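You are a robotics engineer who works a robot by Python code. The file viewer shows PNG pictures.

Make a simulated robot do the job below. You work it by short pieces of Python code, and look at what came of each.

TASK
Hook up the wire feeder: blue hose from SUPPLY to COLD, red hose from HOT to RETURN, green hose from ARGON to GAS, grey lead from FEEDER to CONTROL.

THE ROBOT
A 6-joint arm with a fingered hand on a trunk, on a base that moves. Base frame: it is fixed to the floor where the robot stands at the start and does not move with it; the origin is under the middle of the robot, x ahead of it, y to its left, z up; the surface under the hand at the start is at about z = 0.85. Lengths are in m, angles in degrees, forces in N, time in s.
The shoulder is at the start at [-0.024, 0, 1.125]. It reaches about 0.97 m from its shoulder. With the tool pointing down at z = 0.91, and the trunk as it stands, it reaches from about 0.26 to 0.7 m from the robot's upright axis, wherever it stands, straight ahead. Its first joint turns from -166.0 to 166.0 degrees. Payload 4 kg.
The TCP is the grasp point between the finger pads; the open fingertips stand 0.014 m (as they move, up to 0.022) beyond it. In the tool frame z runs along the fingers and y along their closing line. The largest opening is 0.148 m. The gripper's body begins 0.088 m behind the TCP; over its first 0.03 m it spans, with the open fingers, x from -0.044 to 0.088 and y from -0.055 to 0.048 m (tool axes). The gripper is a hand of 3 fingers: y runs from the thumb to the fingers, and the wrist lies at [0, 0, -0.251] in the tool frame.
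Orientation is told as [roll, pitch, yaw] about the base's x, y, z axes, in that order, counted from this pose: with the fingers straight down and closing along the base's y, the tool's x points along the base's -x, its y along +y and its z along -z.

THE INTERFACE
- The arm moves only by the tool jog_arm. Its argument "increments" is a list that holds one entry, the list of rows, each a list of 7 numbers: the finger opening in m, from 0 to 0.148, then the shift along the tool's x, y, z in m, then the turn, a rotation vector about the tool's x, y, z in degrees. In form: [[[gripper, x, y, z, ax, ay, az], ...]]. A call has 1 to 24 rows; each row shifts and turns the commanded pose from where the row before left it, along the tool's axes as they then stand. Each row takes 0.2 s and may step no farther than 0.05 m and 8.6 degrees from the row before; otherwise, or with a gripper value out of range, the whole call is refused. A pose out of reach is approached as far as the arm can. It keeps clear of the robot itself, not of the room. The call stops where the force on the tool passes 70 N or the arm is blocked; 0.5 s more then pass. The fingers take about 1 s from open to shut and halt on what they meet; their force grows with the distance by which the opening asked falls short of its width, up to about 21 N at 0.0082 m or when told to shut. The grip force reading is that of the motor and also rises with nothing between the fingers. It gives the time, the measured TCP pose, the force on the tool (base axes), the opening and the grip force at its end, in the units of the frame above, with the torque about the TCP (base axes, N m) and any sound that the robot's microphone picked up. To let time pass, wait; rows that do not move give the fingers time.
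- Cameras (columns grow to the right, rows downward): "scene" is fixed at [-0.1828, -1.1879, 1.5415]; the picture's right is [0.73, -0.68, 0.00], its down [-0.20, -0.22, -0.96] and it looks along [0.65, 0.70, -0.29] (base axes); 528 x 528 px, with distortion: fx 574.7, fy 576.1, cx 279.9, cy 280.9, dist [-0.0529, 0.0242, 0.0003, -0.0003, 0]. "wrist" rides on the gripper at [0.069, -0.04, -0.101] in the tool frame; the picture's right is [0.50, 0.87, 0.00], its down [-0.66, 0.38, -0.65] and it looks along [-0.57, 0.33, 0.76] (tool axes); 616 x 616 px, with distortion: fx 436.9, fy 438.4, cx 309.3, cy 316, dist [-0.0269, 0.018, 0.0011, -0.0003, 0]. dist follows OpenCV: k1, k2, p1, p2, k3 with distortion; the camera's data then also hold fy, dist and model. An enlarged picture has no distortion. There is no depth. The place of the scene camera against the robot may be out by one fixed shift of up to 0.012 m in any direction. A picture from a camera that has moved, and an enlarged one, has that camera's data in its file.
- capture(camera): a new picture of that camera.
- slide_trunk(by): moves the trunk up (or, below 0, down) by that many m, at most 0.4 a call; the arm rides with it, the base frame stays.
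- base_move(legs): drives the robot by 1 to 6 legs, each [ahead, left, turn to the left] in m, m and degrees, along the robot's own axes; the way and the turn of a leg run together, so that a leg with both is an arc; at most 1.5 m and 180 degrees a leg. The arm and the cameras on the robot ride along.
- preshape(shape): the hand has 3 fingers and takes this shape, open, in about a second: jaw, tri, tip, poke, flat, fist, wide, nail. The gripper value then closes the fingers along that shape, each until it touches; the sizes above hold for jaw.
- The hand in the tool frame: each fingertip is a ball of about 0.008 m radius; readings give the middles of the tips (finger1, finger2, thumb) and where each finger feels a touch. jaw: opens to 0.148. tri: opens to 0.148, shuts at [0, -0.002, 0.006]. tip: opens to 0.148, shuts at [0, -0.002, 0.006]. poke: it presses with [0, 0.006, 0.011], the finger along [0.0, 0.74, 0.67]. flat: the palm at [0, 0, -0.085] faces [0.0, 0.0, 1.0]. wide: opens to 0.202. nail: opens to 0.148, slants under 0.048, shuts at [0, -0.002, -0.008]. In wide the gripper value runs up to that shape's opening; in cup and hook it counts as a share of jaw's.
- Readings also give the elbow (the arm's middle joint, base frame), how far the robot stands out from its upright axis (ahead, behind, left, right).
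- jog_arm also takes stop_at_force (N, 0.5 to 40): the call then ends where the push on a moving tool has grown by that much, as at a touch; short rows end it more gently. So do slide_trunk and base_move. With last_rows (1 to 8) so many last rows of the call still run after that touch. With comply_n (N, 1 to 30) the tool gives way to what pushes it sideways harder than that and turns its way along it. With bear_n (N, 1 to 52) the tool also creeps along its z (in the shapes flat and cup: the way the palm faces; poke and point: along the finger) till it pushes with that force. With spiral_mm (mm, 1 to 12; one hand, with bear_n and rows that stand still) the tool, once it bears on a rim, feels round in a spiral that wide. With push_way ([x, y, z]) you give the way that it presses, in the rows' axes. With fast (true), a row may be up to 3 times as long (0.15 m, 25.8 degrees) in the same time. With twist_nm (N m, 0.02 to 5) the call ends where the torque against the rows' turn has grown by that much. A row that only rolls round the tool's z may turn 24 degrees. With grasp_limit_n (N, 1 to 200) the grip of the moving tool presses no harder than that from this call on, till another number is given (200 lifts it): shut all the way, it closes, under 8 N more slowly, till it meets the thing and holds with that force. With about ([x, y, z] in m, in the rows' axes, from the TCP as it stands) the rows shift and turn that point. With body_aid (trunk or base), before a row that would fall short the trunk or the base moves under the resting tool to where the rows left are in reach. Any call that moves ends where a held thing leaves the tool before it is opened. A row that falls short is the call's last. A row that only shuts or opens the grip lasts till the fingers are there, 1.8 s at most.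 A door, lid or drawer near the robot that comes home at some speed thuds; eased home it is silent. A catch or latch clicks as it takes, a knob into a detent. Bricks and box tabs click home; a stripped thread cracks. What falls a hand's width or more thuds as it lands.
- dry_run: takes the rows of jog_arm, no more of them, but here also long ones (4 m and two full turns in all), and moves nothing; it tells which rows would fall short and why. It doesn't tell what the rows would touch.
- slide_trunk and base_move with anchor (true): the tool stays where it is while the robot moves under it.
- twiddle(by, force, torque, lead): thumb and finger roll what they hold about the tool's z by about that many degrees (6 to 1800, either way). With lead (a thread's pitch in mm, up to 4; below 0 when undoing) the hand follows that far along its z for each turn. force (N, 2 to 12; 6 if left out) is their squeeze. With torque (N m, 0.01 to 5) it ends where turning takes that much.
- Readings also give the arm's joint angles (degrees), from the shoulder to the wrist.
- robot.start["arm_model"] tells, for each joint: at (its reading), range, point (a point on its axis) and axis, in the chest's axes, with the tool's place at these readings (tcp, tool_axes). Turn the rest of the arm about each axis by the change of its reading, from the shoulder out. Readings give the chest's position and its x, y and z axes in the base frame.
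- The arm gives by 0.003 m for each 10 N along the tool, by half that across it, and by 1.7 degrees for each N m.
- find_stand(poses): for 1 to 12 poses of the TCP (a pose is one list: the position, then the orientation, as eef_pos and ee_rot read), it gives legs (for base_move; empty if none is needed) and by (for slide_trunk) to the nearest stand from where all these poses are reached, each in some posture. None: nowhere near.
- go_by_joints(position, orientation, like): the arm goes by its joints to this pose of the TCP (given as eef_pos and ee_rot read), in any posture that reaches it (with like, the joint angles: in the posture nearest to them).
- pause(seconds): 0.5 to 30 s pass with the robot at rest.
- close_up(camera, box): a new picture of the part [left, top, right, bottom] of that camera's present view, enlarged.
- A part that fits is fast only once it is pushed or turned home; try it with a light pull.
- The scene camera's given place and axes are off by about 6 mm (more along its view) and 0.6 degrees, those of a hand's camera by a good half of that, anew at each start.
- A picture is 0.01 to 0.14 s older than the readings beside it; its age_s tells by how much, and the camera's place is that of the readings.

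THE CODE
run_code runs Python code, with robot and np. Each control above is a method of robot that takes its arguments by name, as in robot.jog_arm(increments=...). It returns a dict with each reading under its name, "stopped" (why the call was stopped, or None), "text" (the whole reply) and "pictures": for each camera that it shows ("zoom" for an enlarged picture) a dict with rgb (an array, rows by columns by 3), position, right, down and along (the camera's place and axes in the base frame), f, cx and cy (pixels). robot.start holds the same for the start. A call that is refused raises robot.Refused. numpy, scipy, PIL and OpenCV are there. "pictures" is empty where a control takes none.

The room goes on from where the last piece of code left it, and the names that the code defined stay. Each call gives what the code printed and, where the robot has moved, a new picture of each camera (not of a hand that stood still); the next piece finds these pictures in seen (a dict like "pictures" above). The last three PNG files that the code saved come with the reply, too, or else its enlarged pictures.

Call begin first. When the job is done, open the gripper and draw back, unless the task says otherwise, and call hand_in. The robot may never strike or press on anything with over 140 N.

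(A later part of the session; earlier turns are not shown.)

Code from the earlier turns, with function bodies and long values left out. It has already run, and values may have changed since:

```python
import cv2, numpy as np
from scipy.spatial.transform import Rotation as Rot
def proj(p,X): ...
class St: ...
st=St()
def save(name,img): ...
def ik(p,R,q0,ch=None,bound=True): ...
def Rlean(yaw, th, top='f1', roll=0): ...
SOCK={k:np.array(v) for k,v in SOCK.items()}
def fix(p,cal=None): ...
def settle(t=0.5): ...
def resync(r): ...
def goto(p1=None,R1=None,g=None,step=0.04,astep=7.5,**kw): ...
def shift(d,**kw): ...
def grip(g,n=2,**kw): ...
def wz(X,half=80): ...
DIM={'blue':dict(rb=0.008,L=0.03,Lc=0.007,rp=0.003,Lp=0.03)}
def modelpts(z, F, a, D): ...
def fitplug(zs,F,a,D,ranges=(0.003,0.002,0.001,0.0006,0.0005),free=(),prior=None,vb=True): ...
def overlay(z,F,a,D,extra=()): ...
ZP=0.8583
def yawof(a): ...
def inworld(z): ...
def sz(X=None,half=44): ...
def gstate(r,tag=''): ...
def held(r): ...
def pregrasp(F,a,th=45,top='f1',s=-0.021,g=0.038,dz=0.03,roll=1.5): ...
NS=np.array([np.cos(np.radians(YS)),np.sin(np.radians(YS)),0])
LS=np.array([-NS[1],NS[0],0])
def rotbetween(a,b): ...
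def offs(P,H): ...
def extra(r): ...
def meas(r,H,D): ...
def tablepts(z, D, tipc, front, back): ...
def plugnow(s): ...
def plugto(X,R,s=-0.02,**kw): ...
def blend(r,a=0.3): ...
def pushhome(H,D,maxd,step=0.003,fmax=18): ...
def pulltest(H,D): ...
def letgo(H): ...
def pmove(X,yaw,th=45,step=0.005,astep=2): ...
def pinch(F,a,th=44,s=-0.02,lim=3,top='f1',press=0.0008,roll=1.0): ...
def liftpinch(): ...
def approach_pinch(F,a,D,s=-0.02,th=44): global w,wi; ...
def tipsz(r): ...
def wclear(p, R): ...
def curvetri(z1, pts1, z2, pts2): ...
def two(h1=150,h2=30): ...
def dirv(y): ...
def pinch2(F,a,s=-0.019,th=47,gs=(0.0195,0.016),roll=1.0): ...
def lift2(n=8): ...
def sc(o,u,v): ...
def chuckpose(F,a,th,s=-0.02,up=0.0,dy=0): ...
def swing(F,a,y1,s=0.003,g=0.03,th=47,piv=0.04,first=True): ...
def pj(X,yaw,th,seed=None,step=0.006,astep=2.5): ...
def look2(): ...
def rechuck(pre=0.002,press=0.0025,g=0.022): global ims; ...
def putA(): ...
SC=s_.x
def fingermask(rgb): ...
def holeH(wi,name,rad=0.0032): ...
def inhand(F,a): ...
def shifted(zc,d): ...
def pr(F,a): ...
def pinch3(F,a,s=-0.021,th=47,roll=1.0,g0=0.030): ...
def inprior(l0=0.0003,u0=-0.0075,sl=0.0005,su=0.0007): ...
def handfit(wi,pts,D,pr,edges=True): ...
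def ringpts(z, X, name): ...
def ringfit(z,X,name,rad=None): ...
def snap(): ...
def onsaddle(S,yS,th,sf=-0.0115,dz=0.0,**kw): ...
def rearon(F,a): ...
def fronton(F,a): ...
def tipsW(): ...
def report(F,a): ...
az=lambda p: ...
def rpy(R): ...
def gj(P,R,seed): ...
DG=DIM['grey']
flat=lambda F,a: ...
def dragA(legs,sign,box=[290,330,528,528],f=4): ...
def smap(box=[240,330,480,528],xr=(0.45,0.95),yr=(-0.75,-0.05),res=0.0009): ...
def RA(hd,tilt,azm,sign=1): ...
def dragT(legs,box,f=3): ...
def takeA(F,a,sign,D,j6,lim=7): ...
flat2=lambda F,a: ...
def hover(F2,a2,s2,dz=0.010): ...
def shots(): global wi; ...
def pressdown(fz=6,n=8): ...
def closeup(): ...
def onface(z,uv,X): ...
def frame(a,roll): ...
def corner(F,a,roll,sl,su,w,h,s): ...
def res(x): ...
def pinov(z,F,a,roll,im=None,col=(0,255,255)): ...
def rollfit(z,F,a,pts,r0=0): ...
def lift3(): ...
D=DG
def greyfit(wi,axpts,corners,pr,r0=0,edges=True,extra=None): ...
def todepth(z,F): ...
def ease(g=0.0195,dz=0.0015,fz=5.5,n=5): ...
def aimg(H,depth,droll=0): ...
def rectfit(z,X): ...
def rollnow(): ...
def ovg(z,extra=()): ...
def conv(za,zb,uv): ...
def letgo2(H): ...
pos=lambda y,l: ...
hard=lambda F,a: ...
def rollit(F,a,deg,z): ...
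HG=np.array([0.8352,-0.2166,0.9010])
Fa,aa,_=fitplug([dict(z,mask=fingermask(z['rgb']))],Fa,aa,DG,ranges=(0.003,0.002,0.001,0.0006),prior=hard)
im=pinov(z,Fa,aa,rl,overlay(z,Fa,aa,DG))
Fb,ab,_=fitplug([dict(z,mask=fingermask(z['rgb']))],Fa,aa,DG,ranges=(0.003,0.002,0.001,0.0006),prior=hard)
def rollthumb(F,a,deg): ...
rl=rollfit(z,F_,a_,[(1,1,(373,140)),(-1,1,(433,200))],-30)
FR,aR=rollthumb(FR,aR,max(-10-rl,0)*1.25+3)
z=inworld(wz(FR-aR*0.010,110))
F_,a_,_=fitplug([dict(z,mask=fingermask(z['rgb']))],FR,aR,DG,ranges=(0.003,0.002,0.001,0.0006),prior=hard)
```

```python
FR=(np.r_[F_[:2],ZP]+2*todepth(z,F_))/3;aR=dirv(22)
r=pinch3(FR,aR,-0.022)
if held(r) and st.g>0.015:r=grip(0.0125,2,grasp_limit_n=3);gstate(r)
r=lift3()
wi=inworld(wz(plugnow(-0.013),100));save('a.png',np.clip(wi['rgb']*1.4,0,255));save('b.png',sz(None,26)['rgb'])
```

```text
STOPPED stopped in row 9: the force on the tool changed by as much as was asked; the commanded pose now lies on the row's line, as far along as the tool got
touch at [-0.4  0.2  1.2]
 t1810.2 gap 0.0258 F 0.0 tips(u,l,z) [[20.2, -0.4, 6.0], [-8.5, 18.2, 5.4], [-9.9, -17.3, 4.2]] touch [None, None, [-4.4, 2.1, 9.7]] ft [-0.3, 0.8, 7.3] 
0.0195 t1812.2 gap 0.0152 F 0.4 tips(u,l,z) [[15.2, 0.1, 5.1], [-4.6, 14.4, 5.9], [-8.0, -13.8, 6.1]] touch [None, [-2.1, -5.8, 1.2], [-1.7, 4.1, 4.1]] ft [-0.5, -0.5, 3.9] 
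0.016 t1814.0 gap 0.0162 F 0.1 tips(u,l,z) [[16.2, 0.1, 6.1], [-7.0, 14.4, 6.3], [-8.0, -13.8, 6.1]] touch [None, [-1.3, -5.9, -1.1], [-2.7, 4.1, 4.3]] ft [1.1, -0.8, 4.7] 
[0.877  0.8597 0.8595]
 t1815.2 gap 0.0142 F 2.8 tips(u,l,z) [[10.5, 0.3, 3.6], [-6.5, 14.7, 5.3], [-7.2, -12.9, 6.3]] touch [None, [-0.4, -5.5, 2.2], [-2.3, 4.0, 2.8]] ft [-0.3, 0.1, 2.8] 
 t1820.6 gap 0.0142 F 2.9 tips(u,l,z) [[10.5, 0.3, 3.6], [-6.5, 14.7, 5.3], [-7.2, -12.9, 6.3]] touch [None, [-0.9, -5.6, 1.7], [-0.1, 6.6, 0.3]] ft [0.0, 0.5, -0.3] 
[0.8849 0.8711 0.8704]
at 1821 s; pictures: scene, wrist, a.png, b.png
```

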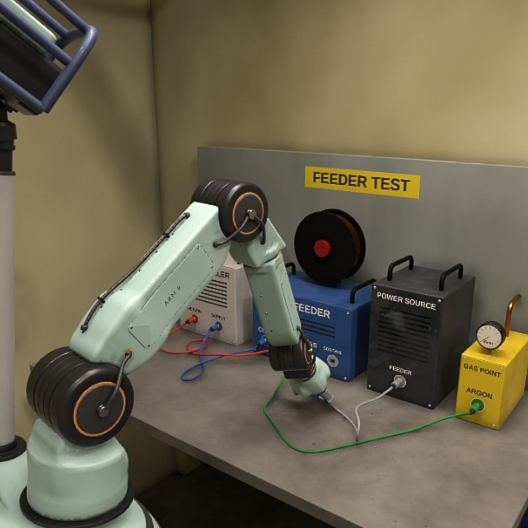

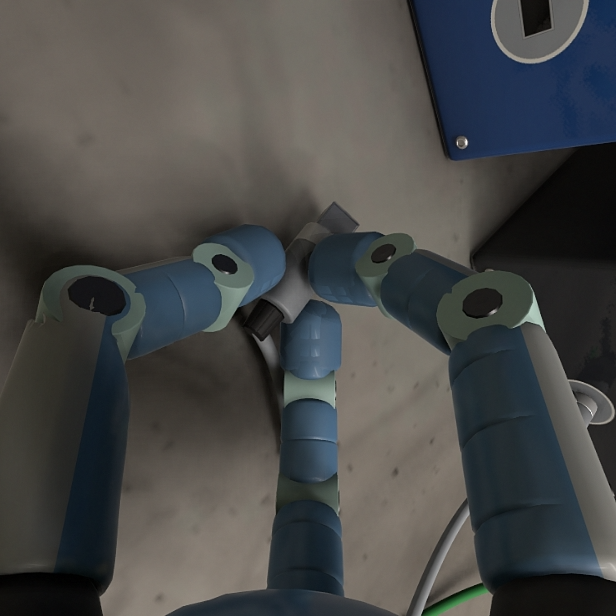

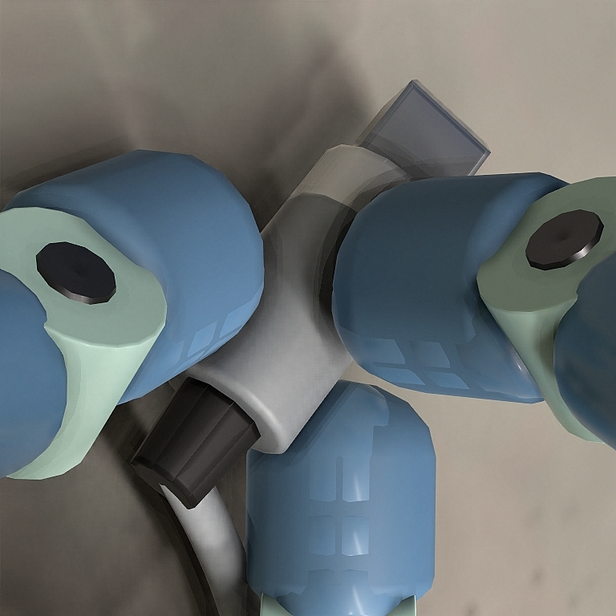

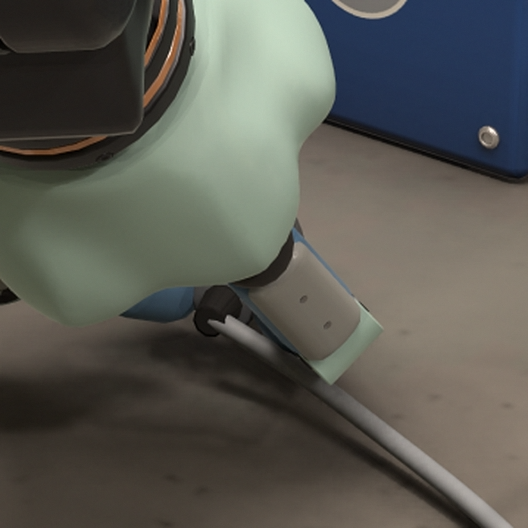

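```python
F1,a1,rl=greyfit(wi,[(-0.03,(227,394),0.0008),(-0.04,(163,480),0.0005)],[(1,1,(415,80),0.0002),(-1,1,(491,151),0.0002)],inprior(0.0003,-0.0075),r0=-15)
im0=np.clip(ovg(wi)*1.4,0,255);report(F1,a1)
r=pmove([0.755,-0.31,0.878],14,47)
if held(r):r=pmove([0.765,-0.295,0.925],11,47)
if held(r):r=pmove([0.775,-0.262,0.932],10,47)
r=settle();gstate(r)
zg=inworld(wz(HG-NS*0.018,75));Fg,ag,_=fitplug([dict(zg,mask=fingermask(zg['rgb']))],HG,NS,DIM['green'],ranges=(0.002,0.001,0.0006),prior=lambda F,a:np.r_[(F-HG)@NS/0.0005,(a-NS)/0.02])
print(offs(Fg,HG));print(ringfit(zg,HG,'GAS',0.01455))
wi=inworld(wz(plugnow(-0.013),100))
save('a.png',np.hstack([im0,np.clip(ovg(wi)*1.4,0,255)]));save('b.png',np.clip(overlay(zg,Fg,ag,DIM['green'])*1.4,0,255))
```

```text
centroid s -19.7, axis offset lat 0.4 up -7.4 mm, lean 47.5 side -1.6
roll -24.4 [ 0.1  0.2 -0.5  1.   0.3 -0.6 -0.  -0.1  0.   0.1]
F [ 0.7583 -0.3363  0.8692] yaw 25.1 pitch 1.1 inl 35/38 {}
centroid s -19.1, axis offset lat 0.4 up -7.4 mm, lean 46.0 side -2.8
roll -23.5 [ 0.2  0.1 -0.8  1.6 -0.3  0.4 -0.  -0.4  0.2  0.1]
tips (s,l,z) [[-0.0139, -0.0004, 0.8856], [-0.0249, -0.0141, 0.8718], [-0.0233, 0.0135, 0.871]]
 t1822.7 gap 0.0142 F 3.1 tips(u,l,z) [[10.5, 0.3, 3.6], [-6.5, 14.7, 5.3], [-7.2, -12.9, 6.3]] touch [None, [-0.8, -5.3, 1.7], [0.2, 6.0, -0.1]] ft [-0.1, -0.1, -0.4] 
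 t1825.4 gap 0.0142 F 3.4 tips(u,l,z) [[10.5, 0.3, 3.6], [-6.5, 14.7, 5.3], [-7.2, -12.9, 6.3]] touch [None, [-1.2, -5.8, 1.9], [0.1, 5.5, -0.5]] ft [-0.9, 0.5, -0.8] 
 t1827.5 gap 0.0142 F 3.4 tips(u,l,z) [[10.5, 0.3, 3.6], [-6.5, 14.7, 5.3], [-7.2, -12.9, 6.3]] touch [None, [-1.3, -5.8, 1.9], [-0.0, 5.2, -0.3]] ft [-0.6, 0.3, 0.7] 
 t1828.0 gap 0.0142 F 2.9 tips(u,l,z) [[10.5, 0.3, 3.6], [-6.5, 14.7, 5.3], [-7.2, -12.9, 6.3]] touch [None, [-0.9, -5.4, 2.0], [-0.2, 6.1, 0.0]] ft [0.3, 0.1, -0.1] 
F [ 0.8359 -0.2168  0.8996] yaw 10.3 pitch 2.4 inl 43/53 {}
[ 0.6891 -0.3315 -1.407 ]
(array([ 0.8356, -0.2165,  0.9005]), np.float64(-1.6492413568722566e-09), np.float64(64.37444896871318))
at 1828 s; pictures: scene, wrist, a.png, b.png
```

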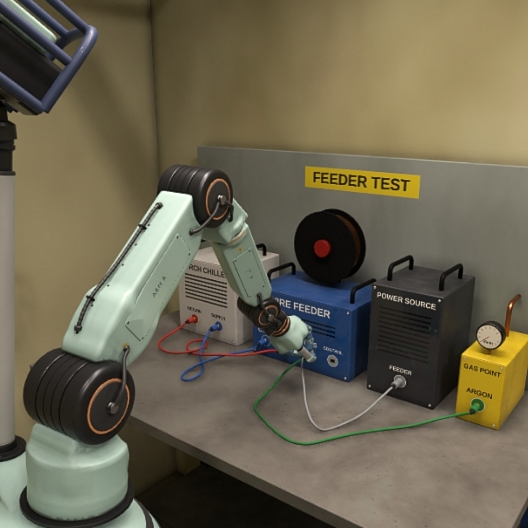

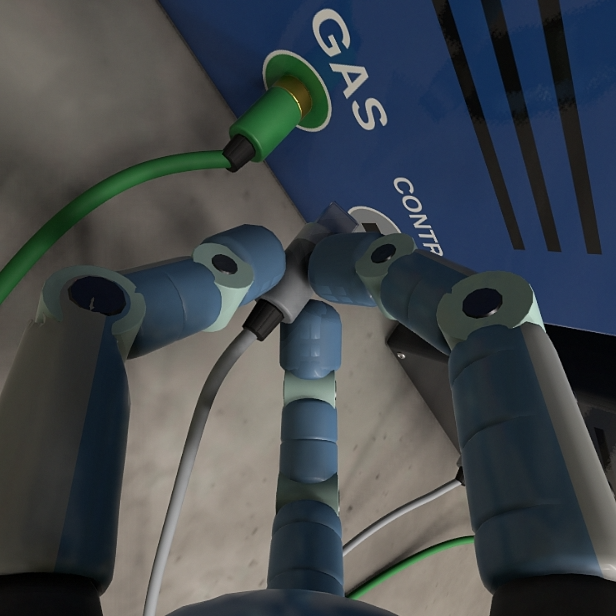

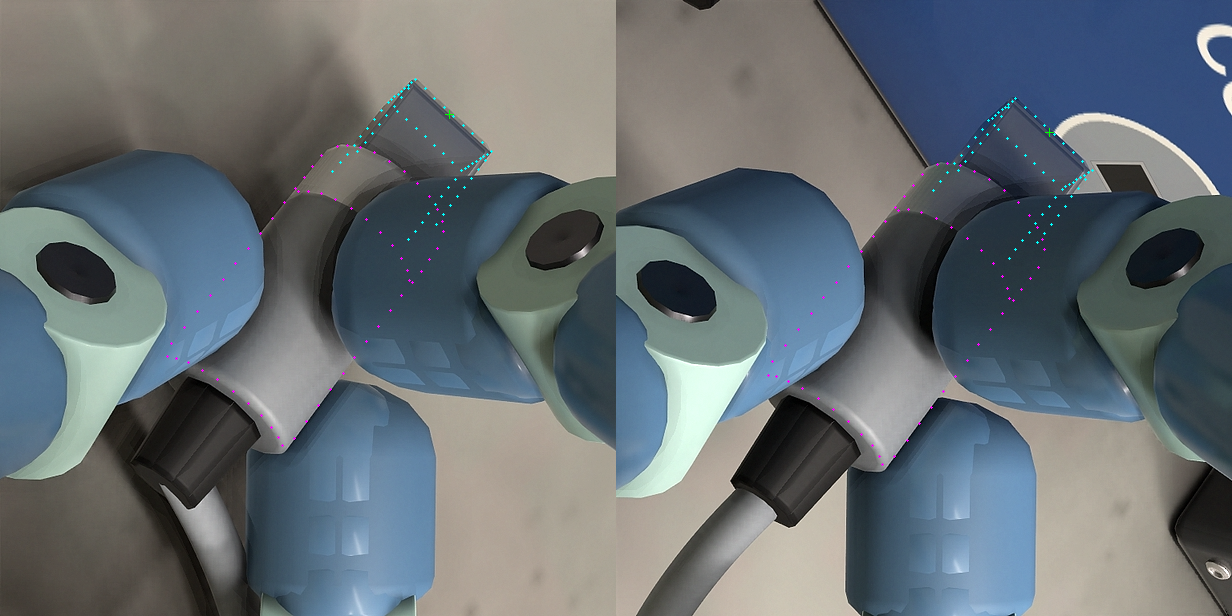

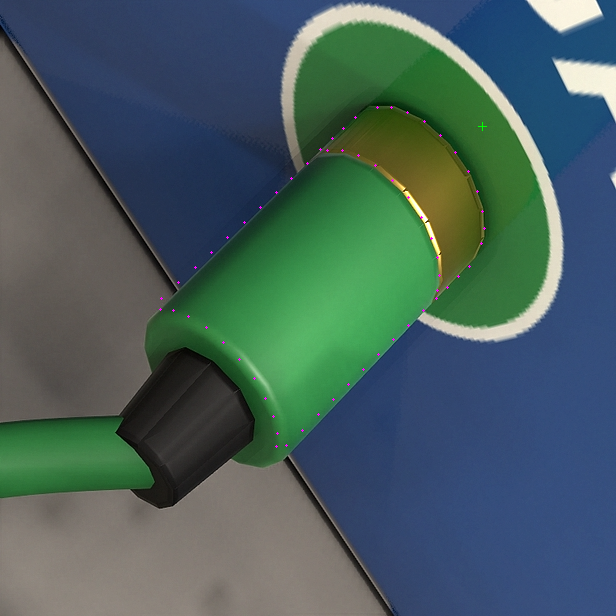

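```python
HG=np.array([0.8355,-0.2166,0.9002])
R=rotbetween(st.cR@st.at,NS)@st.cR
S=HG-NS*0.0155+[0,0,0.016]
r=plugto(S-NS*0.012+[0,0,0.018],R,s=0,step=0.004,astep=2);gstate(r)
r=plugto(S+[0,0,0.010],R,s=0,step=0.003,astep=2);r=settle();gstate(r);print(r['joint angles'],meas(r,HG,DG))
wi=inworld(wz(st.cp+st.cR@np.array([0,0,0.016]),130))
im=ovg(wi)
for u in proj(wi,modelpts(wi,HG,NS,DIM['green'])[0]):cv2.circle(im,tuple(int(round(c)) for c in u),1,(255,255,0),-1)
save('a.png',np.clip(im*1.4,0,255));save('b.png',sz(None,28)['rgb'])
```

```text
t1830.2 gap 0.0142 F 2.6 tips(u,l,z) [[10.5, 0.3, 3.6], [-6.5, 14.7, 5.3], [-7.2, -12.9, 6.3]] touch [None, [-0.0, -5.4, 2.2], [0.1, 6.2, -0.2]] ft [0.1, 1.0, -0.2] 
 t1832.0 gap 0.0142 F 3.3 tips(u,l,z) [[10.5, 0.3, 3.6], [-6.5, 14.7, 5.3], [-7.2, -12.9, 6.3]] touch [None, [-0.9, -5.5, 1.7], [-0.0, 5.9, -0.3]] ft [-0.4, -0.8, 0.3] 
[-21.5, 38.5, 0.0, 96.8, 58.2, -14.6, 10.7] [-1.8 -0.8 26.5]
at 1832 s; pictures: scene, wrist, a.png, b.png
```

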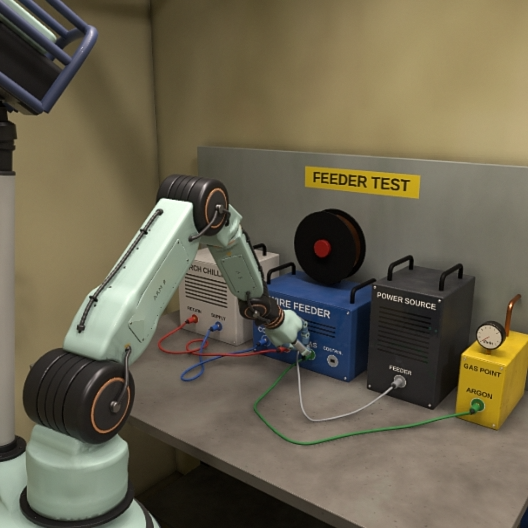

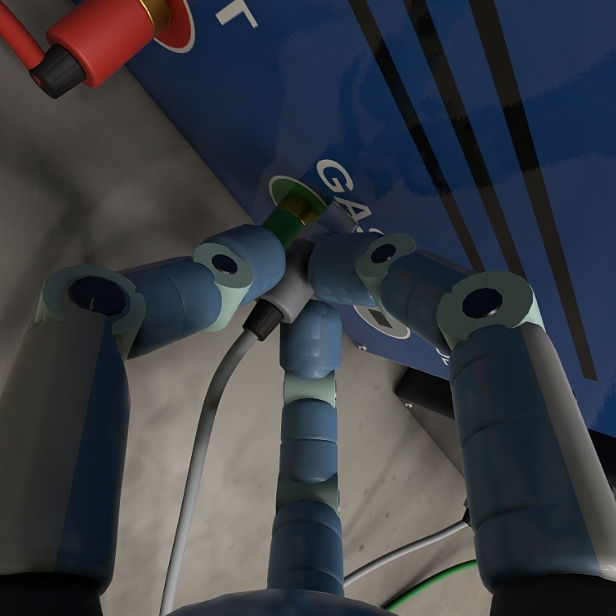

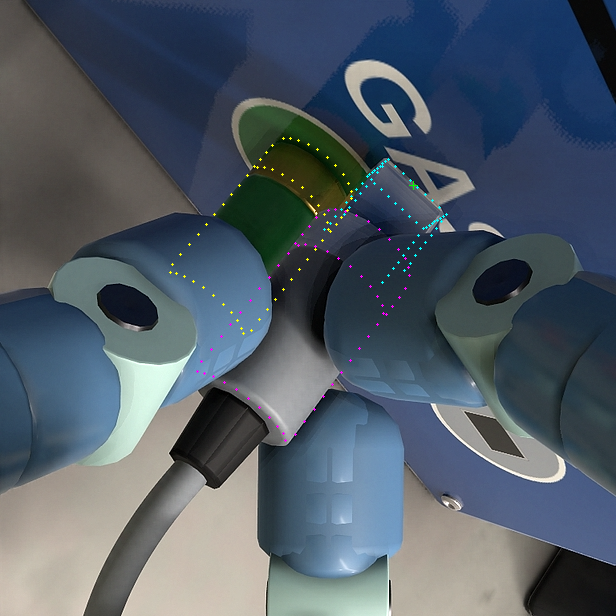

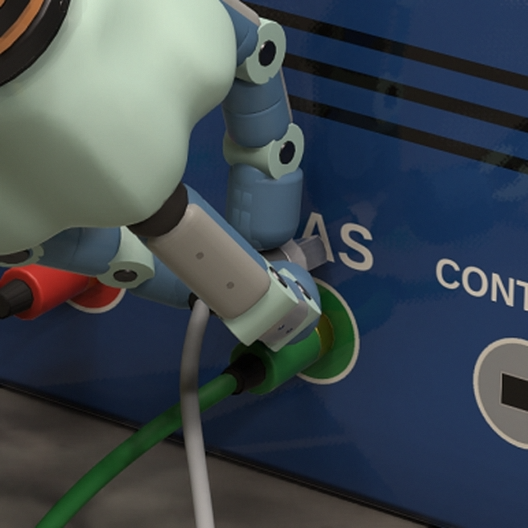

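```python
r=shift(-NS*0.0012+LS*0.0003,step=0.001,a=0)
r=pressdown(3.5,8)
```

```text
t1833.8 gap 0.0142 F 3.0 tips(u,l,z) [[10.5, 0.3, 3.6], [-6.5, 14.7, 5.3], [-7.2, -12.9, 6.3]] touch [None, [-1.5, -6.6, 1.8], [-0.3, 5.6, -0.7]] ft [-0.5, -0.5, 0.4] 
0 t1834.4 gap 0.0142 F 3.0 tips(u,l,z) [[10.5, 0.3, 3.6], [-6.5, 14.7, 5.3], [-7.2, -12.9, 6.3]] touch [None, [-1.1, -5.7, 2.4], [-0.0, 5.8, -0.5]] ft [0.2, 0.2, -0.9] 
1 t1834.9 gap 0.0142 F 3.0 tips(u,l,z) [[10.5, 0.3, 3.6], [-6.5, 14.7, 5.3], [-7.2, -12.9, 6.3]] touch [None, [-1.4, -6.1, 1.5], [-0.2, 5.3, -0.2]] ft [0.0, 0.4, -0.4] 
2 t1835.4 gap 0.0142 F 3.3 tips(u,l,z) [[10.5, 0.3, 3.6], [-6.5, 14.7, 5.3], [-7.2, -12.9, 6.3]] touch [None, [-0.8, -6.0, 1.7], [-0.4, 6.0, -0.7]] ft [0.2, -0.1, -0.3] 
3 t1836.1 gap 0.0142 F 3.5 tips(u,l,z) [[10.5, 0.3, 3.6], [-6.5, 14.7, 5.3], [-7.2, -12.9, 6.3]] touch [[-3.1, -1.3, 9.3], [0.3, -5.3, 1.7], [0.0, 6.4, 0.3]] ft [-0.3, -0.3, 1.1] 
4 t1836.6 gap 0.0142 F 3.0 tips(u,l,z) [[10.5, 0.3, 3.6], [-6.5, 14.7, 5.3], [-7.2, -12.9, 6.3]] touch [[-2.1, -0.6, 9.1], [-1.0, -5.7, 2.3], [-0.1, 6.0, 0.5]] ft [-0.6, 0.2, 0.9] 
5 t1837.2 gap 0.0143 F 3.2 tips(u,l,z) [[11.3, 1.0, 3.9], [-6.5, 14.7, 5.3], [-7.2, -12.9, 6.3]] touch [[-2.5, -1.4, 8.4], [-0.4, -5.9, 0.9], [-0.7, 5.6, 0.0]] ft [-0.1, 0.9, 2.4] 
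6 t1837.7 gap 0.0144 F 3.1 tips(u,l,z) [[11.7, 0.6, 5.3], [-6.5, 14.7, 5.3], [-7.2, -12.9, 6.3]] touch [[-2.4, -0.4, 7.9], [-0.8, -5.9, 2.4], [-1.2, 5.9, -0.1]] ft [0.0, -0.1, 3.1] 
7 t1838.2 gap 0.014 F 3.2 tips(u,l,z) [[11.7, 0.6, 5.3], [-4.9, 13.8, 6.1], [-7.2, -12.9, 6.3]] touch [[-2.1, -1.6, 6.8], [-2.4, -4.6, 1.4], [-0.2, 6.1, 0.6]] ft [-0.3, -0.1, 4.7] 
[0.9269 0.9143 0.9125]
 t1838.7 gap 0.014 F 3.3 tips(u,l,z) [[11.7, 0.6, 5.3], [-4.9, 13.8, 6.1], [-7.2, -12.9, 6.3]] touch [[-2.3, -1.7, 7.6], [-3.0, -5.6, 1.0], [-0.2, 5.8, 0.6]] ft [-1.1, -0.1, 4.7]
at 1839 s; pictures: scene, wrist, a.png, b.png
```

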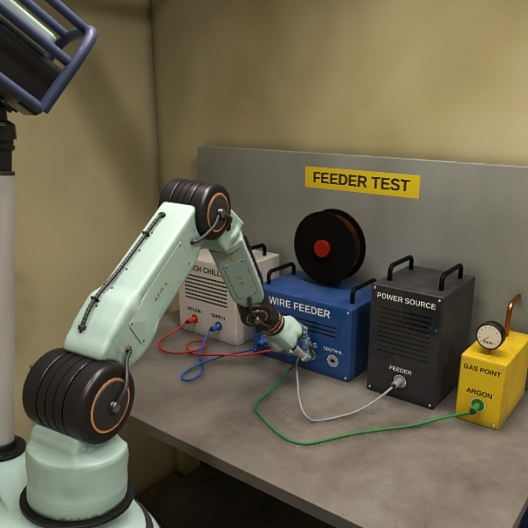

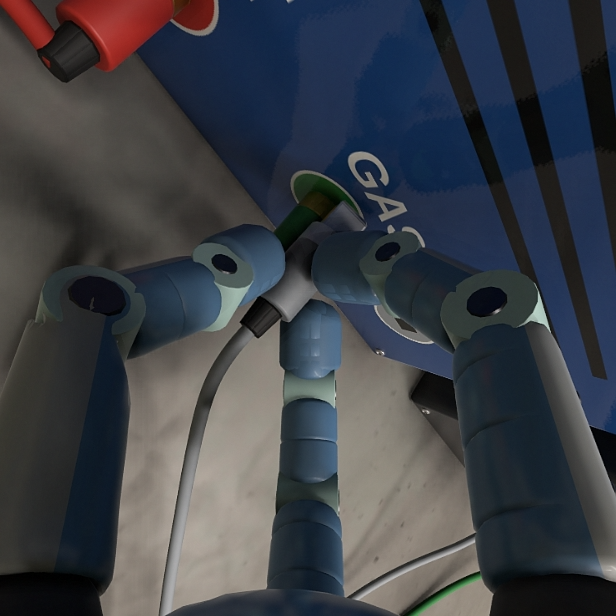

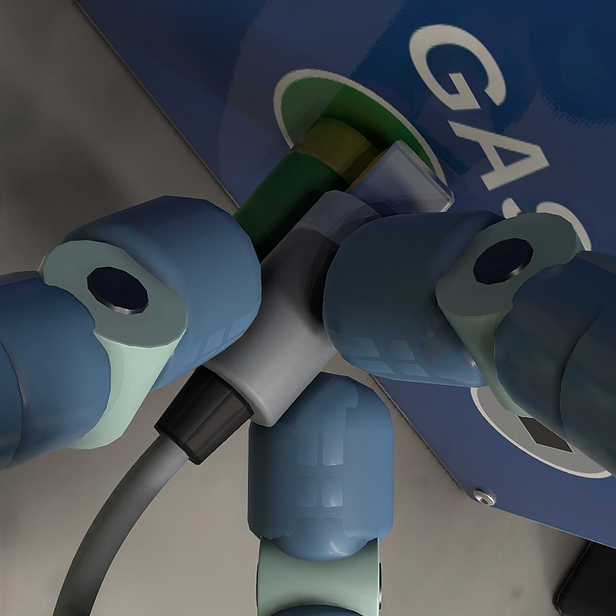

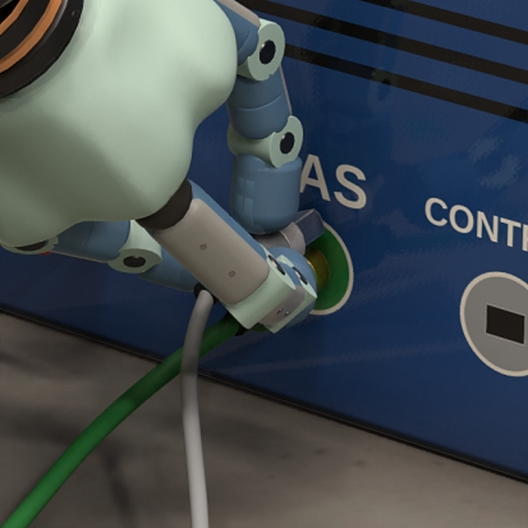

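```python
r=shift(NS*0.001+[0,0,-0.0025],step=0.0014,g=0.018,a=0,grasp_limit_n=200);gstate(r);print(tipsz(r),extra(r))
r=settle();resync(r);gstate(r);shots()
```

```text
t1839.5 gap 0.0184 F 0.1 tips(u,l,z) [[14.0, -0.7, 4.6], [-5.6, 16.4, 6.0], [-8.5, -14.9, 5.8]] touch [[-3.1, -0.6, 8.6], None, None] ft [-3.4, -0.4, 5.9] 
[0.9285 0.9133 0.9113] []
 t1840.0 gap 0.0183 F 0.1 tips(u,l,z) [[14.0, -0.7, 4.6], [-5.6, 16.4, 6.0], [-8.5, -14.9, 5.8]] touch [[-1.8, -0.5, 8.7], None, None] ft [-1.5, 0.3, 5.3]
at 1840 s; pictures: scene, wrist, a.png, b.png
```

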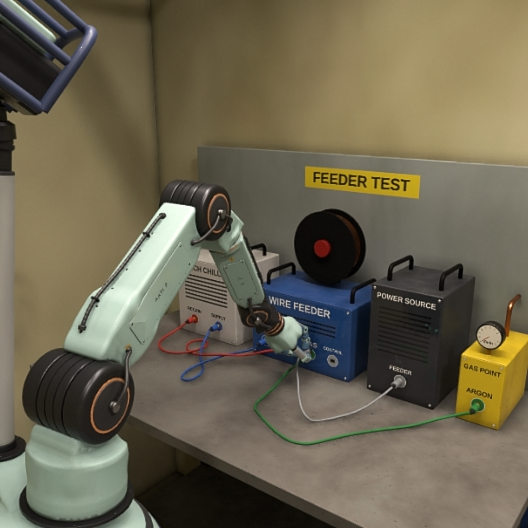

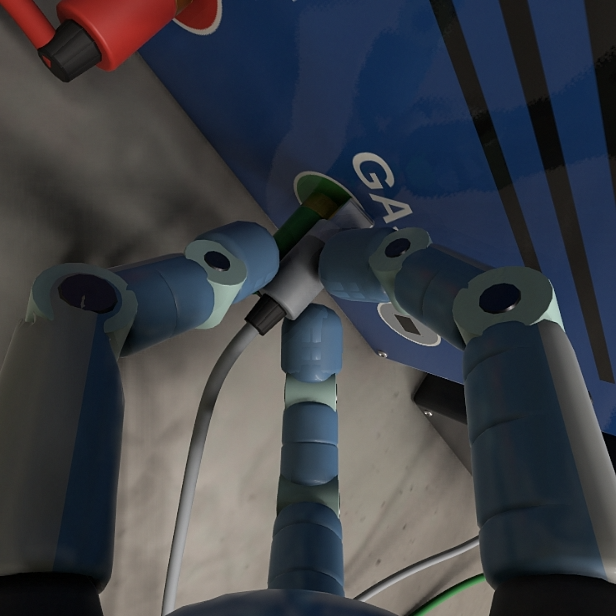

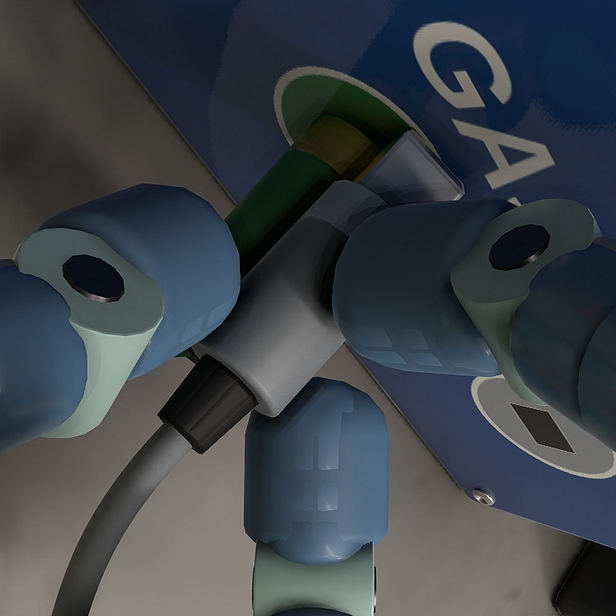

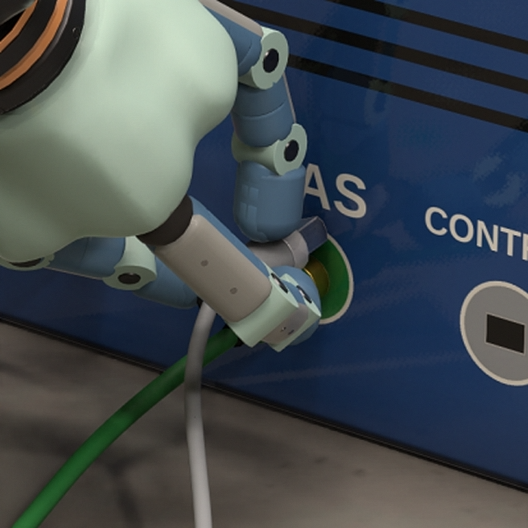

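```python
C=tipsW()[0]-[0,0,0.008]
for k in range(2):
    Q=Rot.from_rotvec(-LS*np.radians(5)).as_matrix()
    r=goto(C+Q@(st.cp-C),Q@st.cR,step=0.001,astep=1.25,a=0);gstate(r);print(tipsz(r),extra(r),np.degrees(np.arccos(-st.cR[2,2])))
r=settle();gstate(r);shots()
```

```text
t1841.1 gap 0.0175 F 0.1 tips(u,l,z) [[13.1, 0.3, 5.5], [-5.6, 16.4, 6.0], [-8.5, -14.9, 5.8]] touch [[-1.2, -1.4, 7.3], [-0.8, -8.0, 0.8], None] ft [-3.9, -1.0, 6.9] 
[0.9273 0.9122 0.9104] [] 51.41167687379394
 t1842.2 gap 0.018 F 0.1 tips(u,l,z) [[14.4, 0.2, 5.1], [-7.2, 15.1, 6.5], [-8.5, -14.9, 5.8]] touch [[-3.8, -1.2, 7.7], [0.1, -6.9, -0.6], None] ft [-2.6, -1.3, 5.3] 
[0.9273 0.9084 0.908 ] [] 56.4058712485953
 t1842.7 gap 0.018 F 0.1 tips(u,l,z) [[14.4, 0.2, 5.1], [-7.2, 15.1, 6.5], [-8.5, -14.9, 5.8]] touch [[-3.4, -1.1, 7.4], [0.2, -6.7, -0.4], None] ft [-2.2, -1.0, 4.8]
at 1843 s; pictures: scene, wrist, a.png, b.png
```

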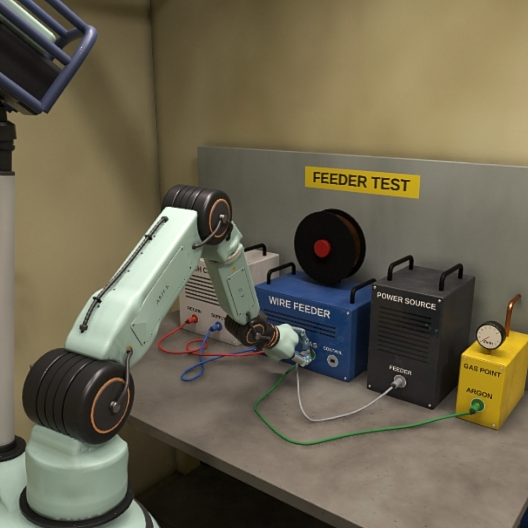

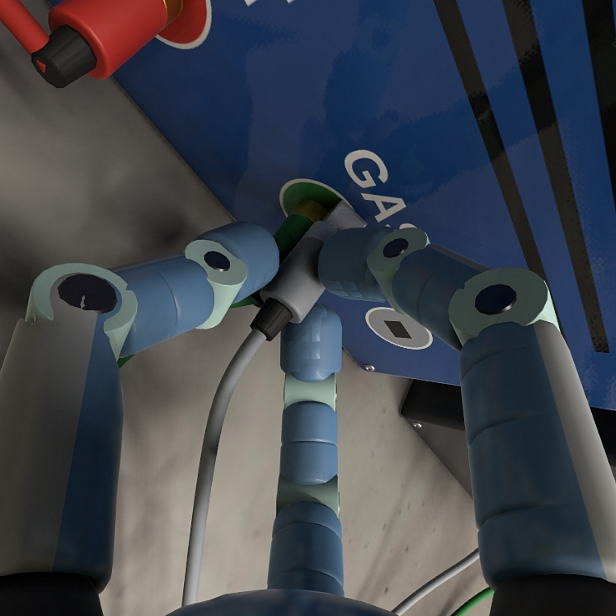

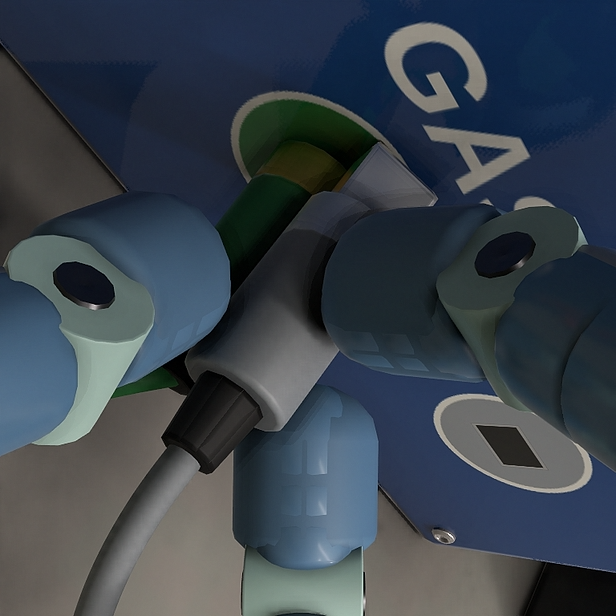

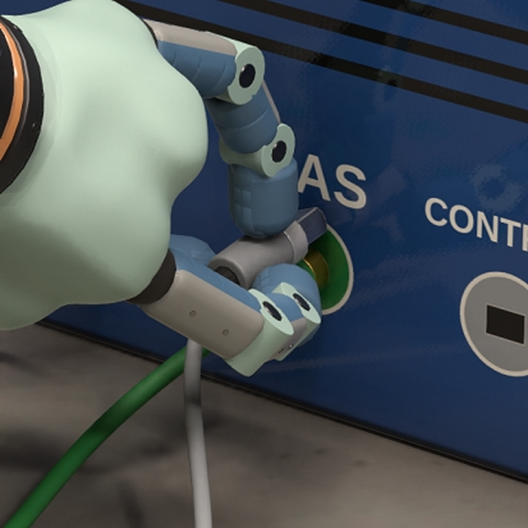

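```python
r=grip(0.0,1,grasp_limit_n=3);r=settle();gstate(r);print(tipsz(r));resync(r)
for i in range(6):
    r=shift(np.array([0,0,0.0015])-NS*0.0006,step=0.00085,a=0);gstate(r,i)
    if not held(r):break
if held(r):r=shift([0,0,0.002],step=0.0004,grasp_limit_n=7);gstate(r)
if held(r):r=shift(np.array([0,0,0.008])-NS*0.012,step=0.003);gstate(r);r=settle()
wi=inworld(wz(st.cp+st.cR@np.array([0,0,0.010]),90));zs=sz(st.cp+NS*0.02,26);zc=fix(zs,SC)
save('a.png',np.clip(wi['rgb']*1.8,0,255));save('b.png',zs['rgb'])
```

```text
t1843.9 gap 0.015 F 3.4 tips(u,l,z) [[14.4, 0.2, 5.1], [-6.6, 14.6, 6.0], [-8.8, -13.8, 5.7]] touch [[-2.0, -1.5, 7.8], [1.3, -6.5, 0.4], [2.1, 5.8, -1.0]] ft [-2.4, -1.6, 4.1] 
[0.9272 0.909  0.9077]
0 t1844.3 gap 0.015 F 3.0 tips(u,l,z) [[14.4, 0.2, 5.1], [-6.6, 14.6, 6.0], [-8.8, -13.8, 5.7]] touch [[-2.2, -1.5, 7.1], [0.7, -6.0, 0.0], [1.4, 6.1, -0.3]] ft [-2.3, -0.5, 2.4] 
1 t1845.1 gap 0.0149 F 2.4 tips(u,l,z) [[14.4, 0.2, 5.1], [-6.6, 14.6, 6.0], [-8.8, -13.8, 5.7]] touch [[-3.8, -0.6, 7.5], [0.8, -6.7, -0.4], [1.8, 6.0, -1.9]] ft [-0.7, 0.1, 0.7] 
2 t1845.6 gap 0.0148 F 3.1 tips(u,l,z) [[14.4, 0.2, 5.1], [-6.6, 14.6, 6.0], [-8.8, -13.8, 5.7]] touch [[-5.8, -0.9, 3.3], [0.6, -7.0, -0.5], [1.9, 6.5, -0.7]] ft [0.0, -0.4, -0.6] 
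3 t1846.3 gap 0.0146 F 3.3 tips(u,l,z) [[13.6, -0.7, 5.5], [-6.6, 14.6, 6.0], [-8.8, -13.8, 5.7]] touch [[-5.8, -0.4, 3.5], [1.1, -7.0, -0.1], [2.6, 6.0, -0.8]] ft [-0.4, -0.9, -0.3] 
4 t1847.2 gap 0.0148 F 2.7 tips(u,l,z) [[12.8, 0.4, 4.7], [-6.6, 14.6, 6.0], [-8.8, -13.8, 5.7]] touch [[-5.8, -0.2, 3.1], [0.4, -6.8, -0.1], [2.1, 5.7, 0.0]] ft [-0.5, 0.5, 0.1] 
5 t1847.9 gap 0.0148 F 3.0 tips(u,l,z) [[12.8, 0.4, 4.7], [-6.6, 14.6, 6.0], [-8.8, -13.8, 5.7]] touch [[-5.7, 0.2, 4.5], [0.8, -6.4, -0.1], [2.3, 6.4, -0.9]] ft [-0.2, 0.5, -0.6] 
 t1849.1 gap 0.0149 F 4.8 tips(u,l,z) [[11.5, 0.5, 4.0], [-5.5, 13.8, 6.0], [-7.7, -13.2, 4.9]] touch [[-5.7, -1.2, 4.8], [-0.2, -5.9, -0.2], [1.9, 5.9, -0.5]] ft [0.5, -0.9, 0.1] 
 t1850.4 gap 0.0149 F 4.7 tips(u,l,z) [[11.5, 0.5, 4.0], [-5.5, 13.8, 6.0], [-7.7, -13.2, 4.9]] touch [[-4.9, -1.7, 5.3], [0.2, -6.1, 0.3], [1.9, 6.7, -0.3]] ft [0.4, -0.2, -0.9]
at 1851 s; pictures: scene, wrist, a.png, b.png
```

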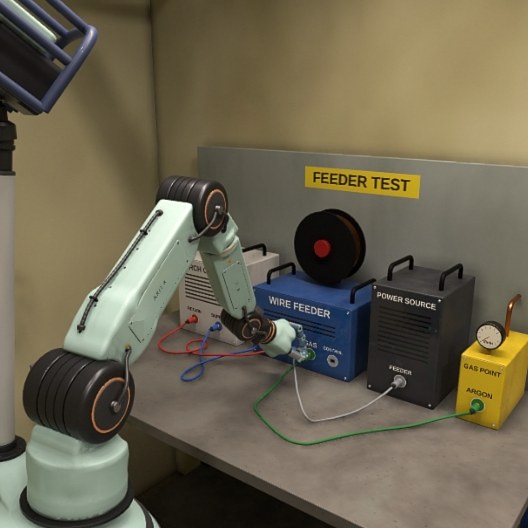

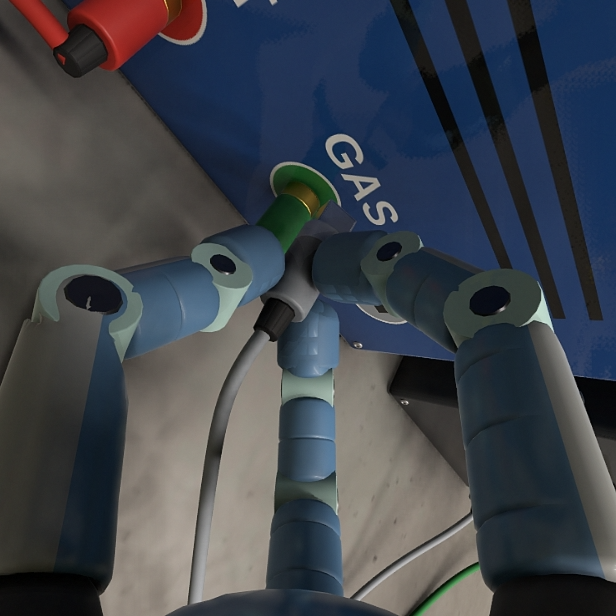

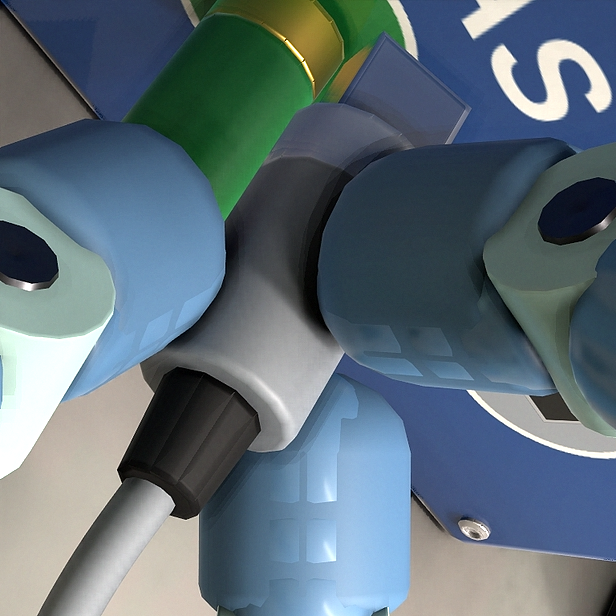

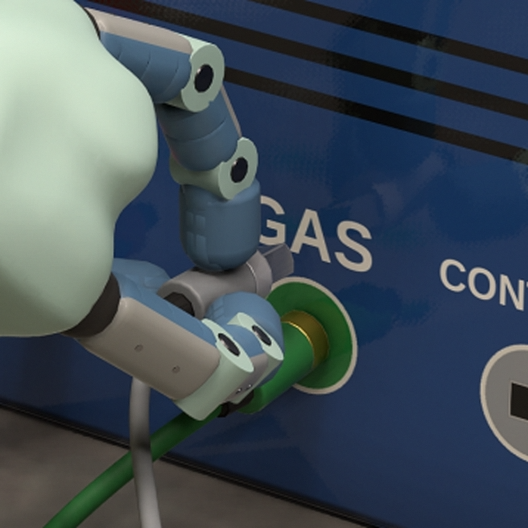

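```python
F1,a1,rl=greyfit(wi,[(-0.03,(216,392),0.0008),(-0.04,(160,490),0.0005)],[(1,1,(384,32),0.0002),(-1,1,(471,107),0.0002)],inprior(0.0003,-0.004,0.0006,0.001),r0=-24)
im0=np.clip(ovg(wi)*1.5,0,255);report(F1,a1)
H=SOCK['CONTROL']+LS*0.0018-[0,0,0.0005]
p,R=aimg(H,-0.028,0);print(p,ik(p,R,st.r['joint angles']))
r=shift(-NS*0.012+[0,0,0.004],step=0.004);gstate(r)
r=goto(np.r_[p[:2],st.cp[2]],R,step=0.005,astep=2);gstate(r)
r=goto(p,R,step=0.004);r=settle();gstate(r)
wi=inworld(wz(plugnow(-0.014),90));wh=inworld(wz(H,60));wp=inworld(wz(plugnow(0.006),36))
Hn,imr=rectfit(wh,H)
save('a.png',np.hstack([im0,np.clip(ovg(wi)*1.5,0,255)]));save('b.png',np.clip(wp['rgb'].astype(float)*2.0,0,255));save('c.png',sz(plugnow(0),34)['rgb'])
```

```text
centroid s -21.0, axis offset lat 0.1 up -4.3 mm, lean 56.1 side -2.7
roll -22.9 [-0.3 -0.3 -0.1  0.8  0.1 -0.3  0.1  0.2 -0.1 -0.2]
F [ 0.808  -0.2221  0.9285] yaw 10.4 pitch 1.8 inl 28/29 {}
centroid s -20.8, axis offset lat 0.3 up -4.8 mm, lean 54.7 side -3.2
roll -23.4 [-0.  -0.8 -0.6  1.1 -0.8  0.   0.1  0.2  0.2 -0.2]
tips (s,l,z) [[-0.0163, -0.0006, 0.9434], [-0.0248, -0.0137, 0.9268], [-0.0245, 0.0131, 0.926]]
[ 0.7823 -0.3006  0.9083] (array([ -6.7,  40.7,   0. , 109. , -23.6, -35.1,  98.6]), 0.0)
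 t1852.2 gap 0.0152 F 4.8 tips(u,l,z) [[11.5, -0.7, 4.8], [-6.4, 12.8, 5.7], [-8.0, -13.8, 6.0]] touch [[-5.0, -0.6, 2.6], [-0.3, -5.7, 0.8], [1.4, 6.5, -1.2]] ft [0.0, 0.1, -0.4] 
 t1855.6 gap 0.0146 F 4.6 tips(u,l,z) [[11.5, -0.7, 4.8], [-6.4, 12.8, 5.7], [-8.0, -13.8, 6.0]] touch [[-6.7, -0.2, 3.4], [-0.1, -5.5, 0.2], [1.3, 5.4, -1.7]] ft [0.2, 0.7, 0.7] 
 t1858.2 gap 0.0154 F 5.0 tips(u,l,z) [[12.0, -0.0, 4.0], [-6.4, 12.8, 5.7], [-6.9, -13.4, 5.8]] touch [[-7.0, -1.1, 4.8], [0.0, -6.1, -0.1], [0.2, 5.5, -1.3]] ft [-0.3, -0.9, -0.3] 
rect [ 0.8474 -0.2862  0.9011] [-0.   -0.14  0.59] size 13.04 8.96 ang 0.5
at 1859 s; pictures: scene, wrist, a.png, b.png, c.png
```

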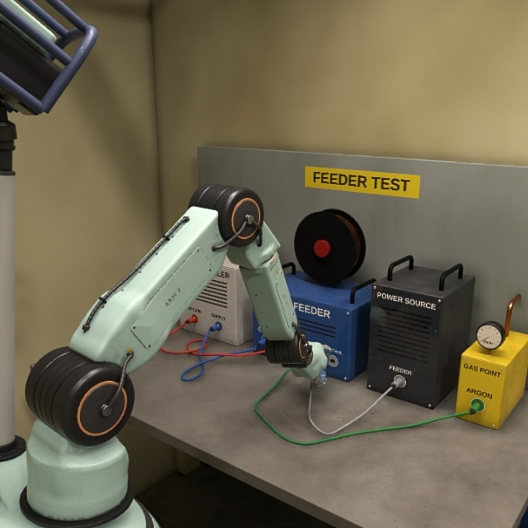

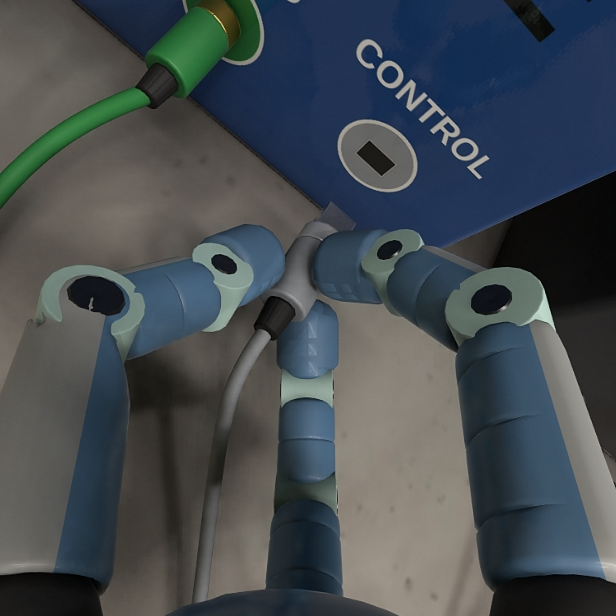

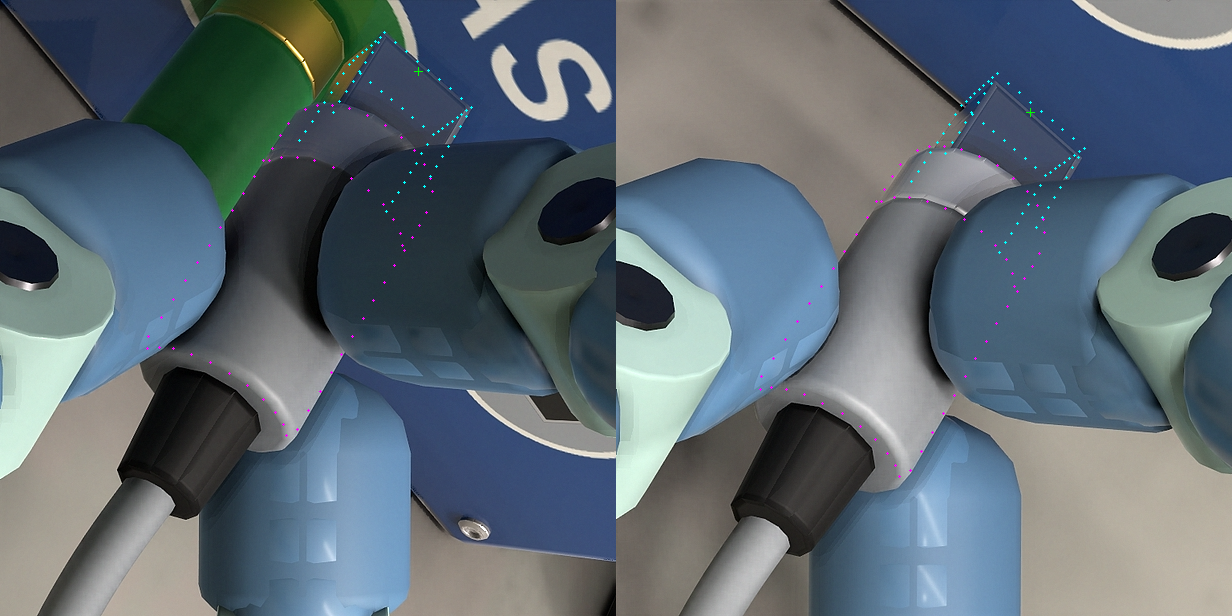

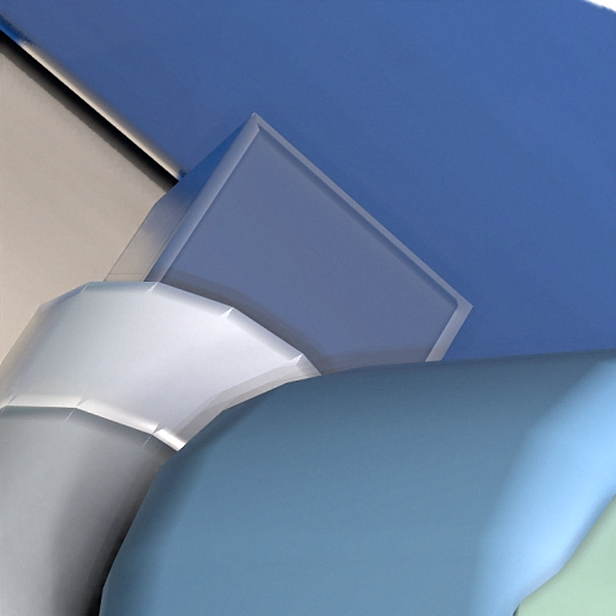

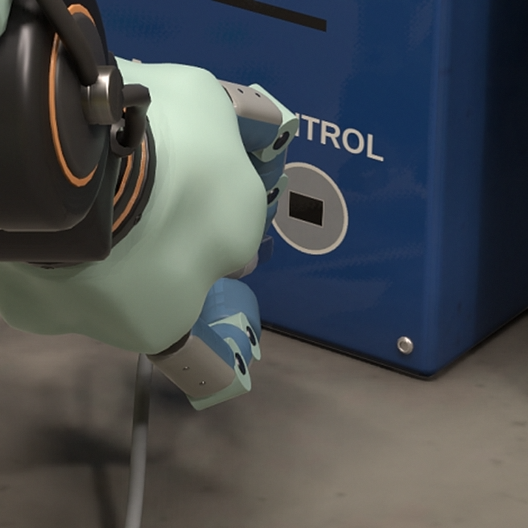

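```python
F1,a1,rl=greyfit(wi,[(-0.03,(213,428),0.0008),(-0.04,(158,526),0.0005)],[(1,1,conv(wp,wi,(254,114)),0.00015),(-1,1,conv(wp,wi,(473,307)),0.00015),(1,-1,conv(wp,wi,(154,206)),0.0003)],inprior(0.0002,-0.0045,0.0006,0.0008),r0=0)
im0=np.clip(ovg(wi)*1.5,0,255)
H=Hn
p,R=aimg(H,-0.006,0);r=goto(p,R,step=0.004,astep=2);r=settle();gstate(r);print(meas(r,H,D),r['joint angles'])
wp=inworld(wz(plugnow(0.010),50));im=ovg(wp,[H])
for c in [(1,1),(-1,1),(-1,-1),(1,-1)]:cv2.drawMarker(im,tuple(int(round(x)) for x in proj(wp,corner(H,NS,0,*c,0.0131,0.0091,0))),(255,255,0),cv2.MARKER_CROSS,9,1)
save('a.png',np.hstack([im0,np.clip(im*1.8,0,255)]))
```

```text
centroid s -21.1, axis offset lat -0.0 up -4.1 mm, lean 58.2 side -0.4
roll -0.1 [-0.4  0.5 -0.1  1.1 -0.1 -0.3  0.5  0.9 -1.1 -0.8  1.2 -0.3]
F [ 0.8074 -0.2933  0.8997] yaw 8.9 pitch -3.0 inl 36/39 {}
centroid s -20.8, axis offset lat -0.0 up -4.4 mm, lean 56.8 side -0.9
roll -0.7 [-0.3  0.2 -0.5  1.2 -1.   0.   1.1 -0.   0.1 -1.7  1.9 -1. ]
 t1860.5 gap 0.0155 F 4.8 tips(u,l,z) [[12.0, -0.0, 4.0], [-6.4, 12.8, 5.7], [-6.9, -13.4, 5.8]] touch [[-6.3, -0.7, 2.1], [0.4, -6.0, -0.4], [-0.6, 5.1, -0.5]] ft [0.1, -0.2, 0.5] 
[-7.5  0.3 -1.7] [-6.2, 43.1, 0.0, 105.5, -25.8, -36.9, 99.8]
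at 1861 s; pictures: scene, wrist, a.png
```

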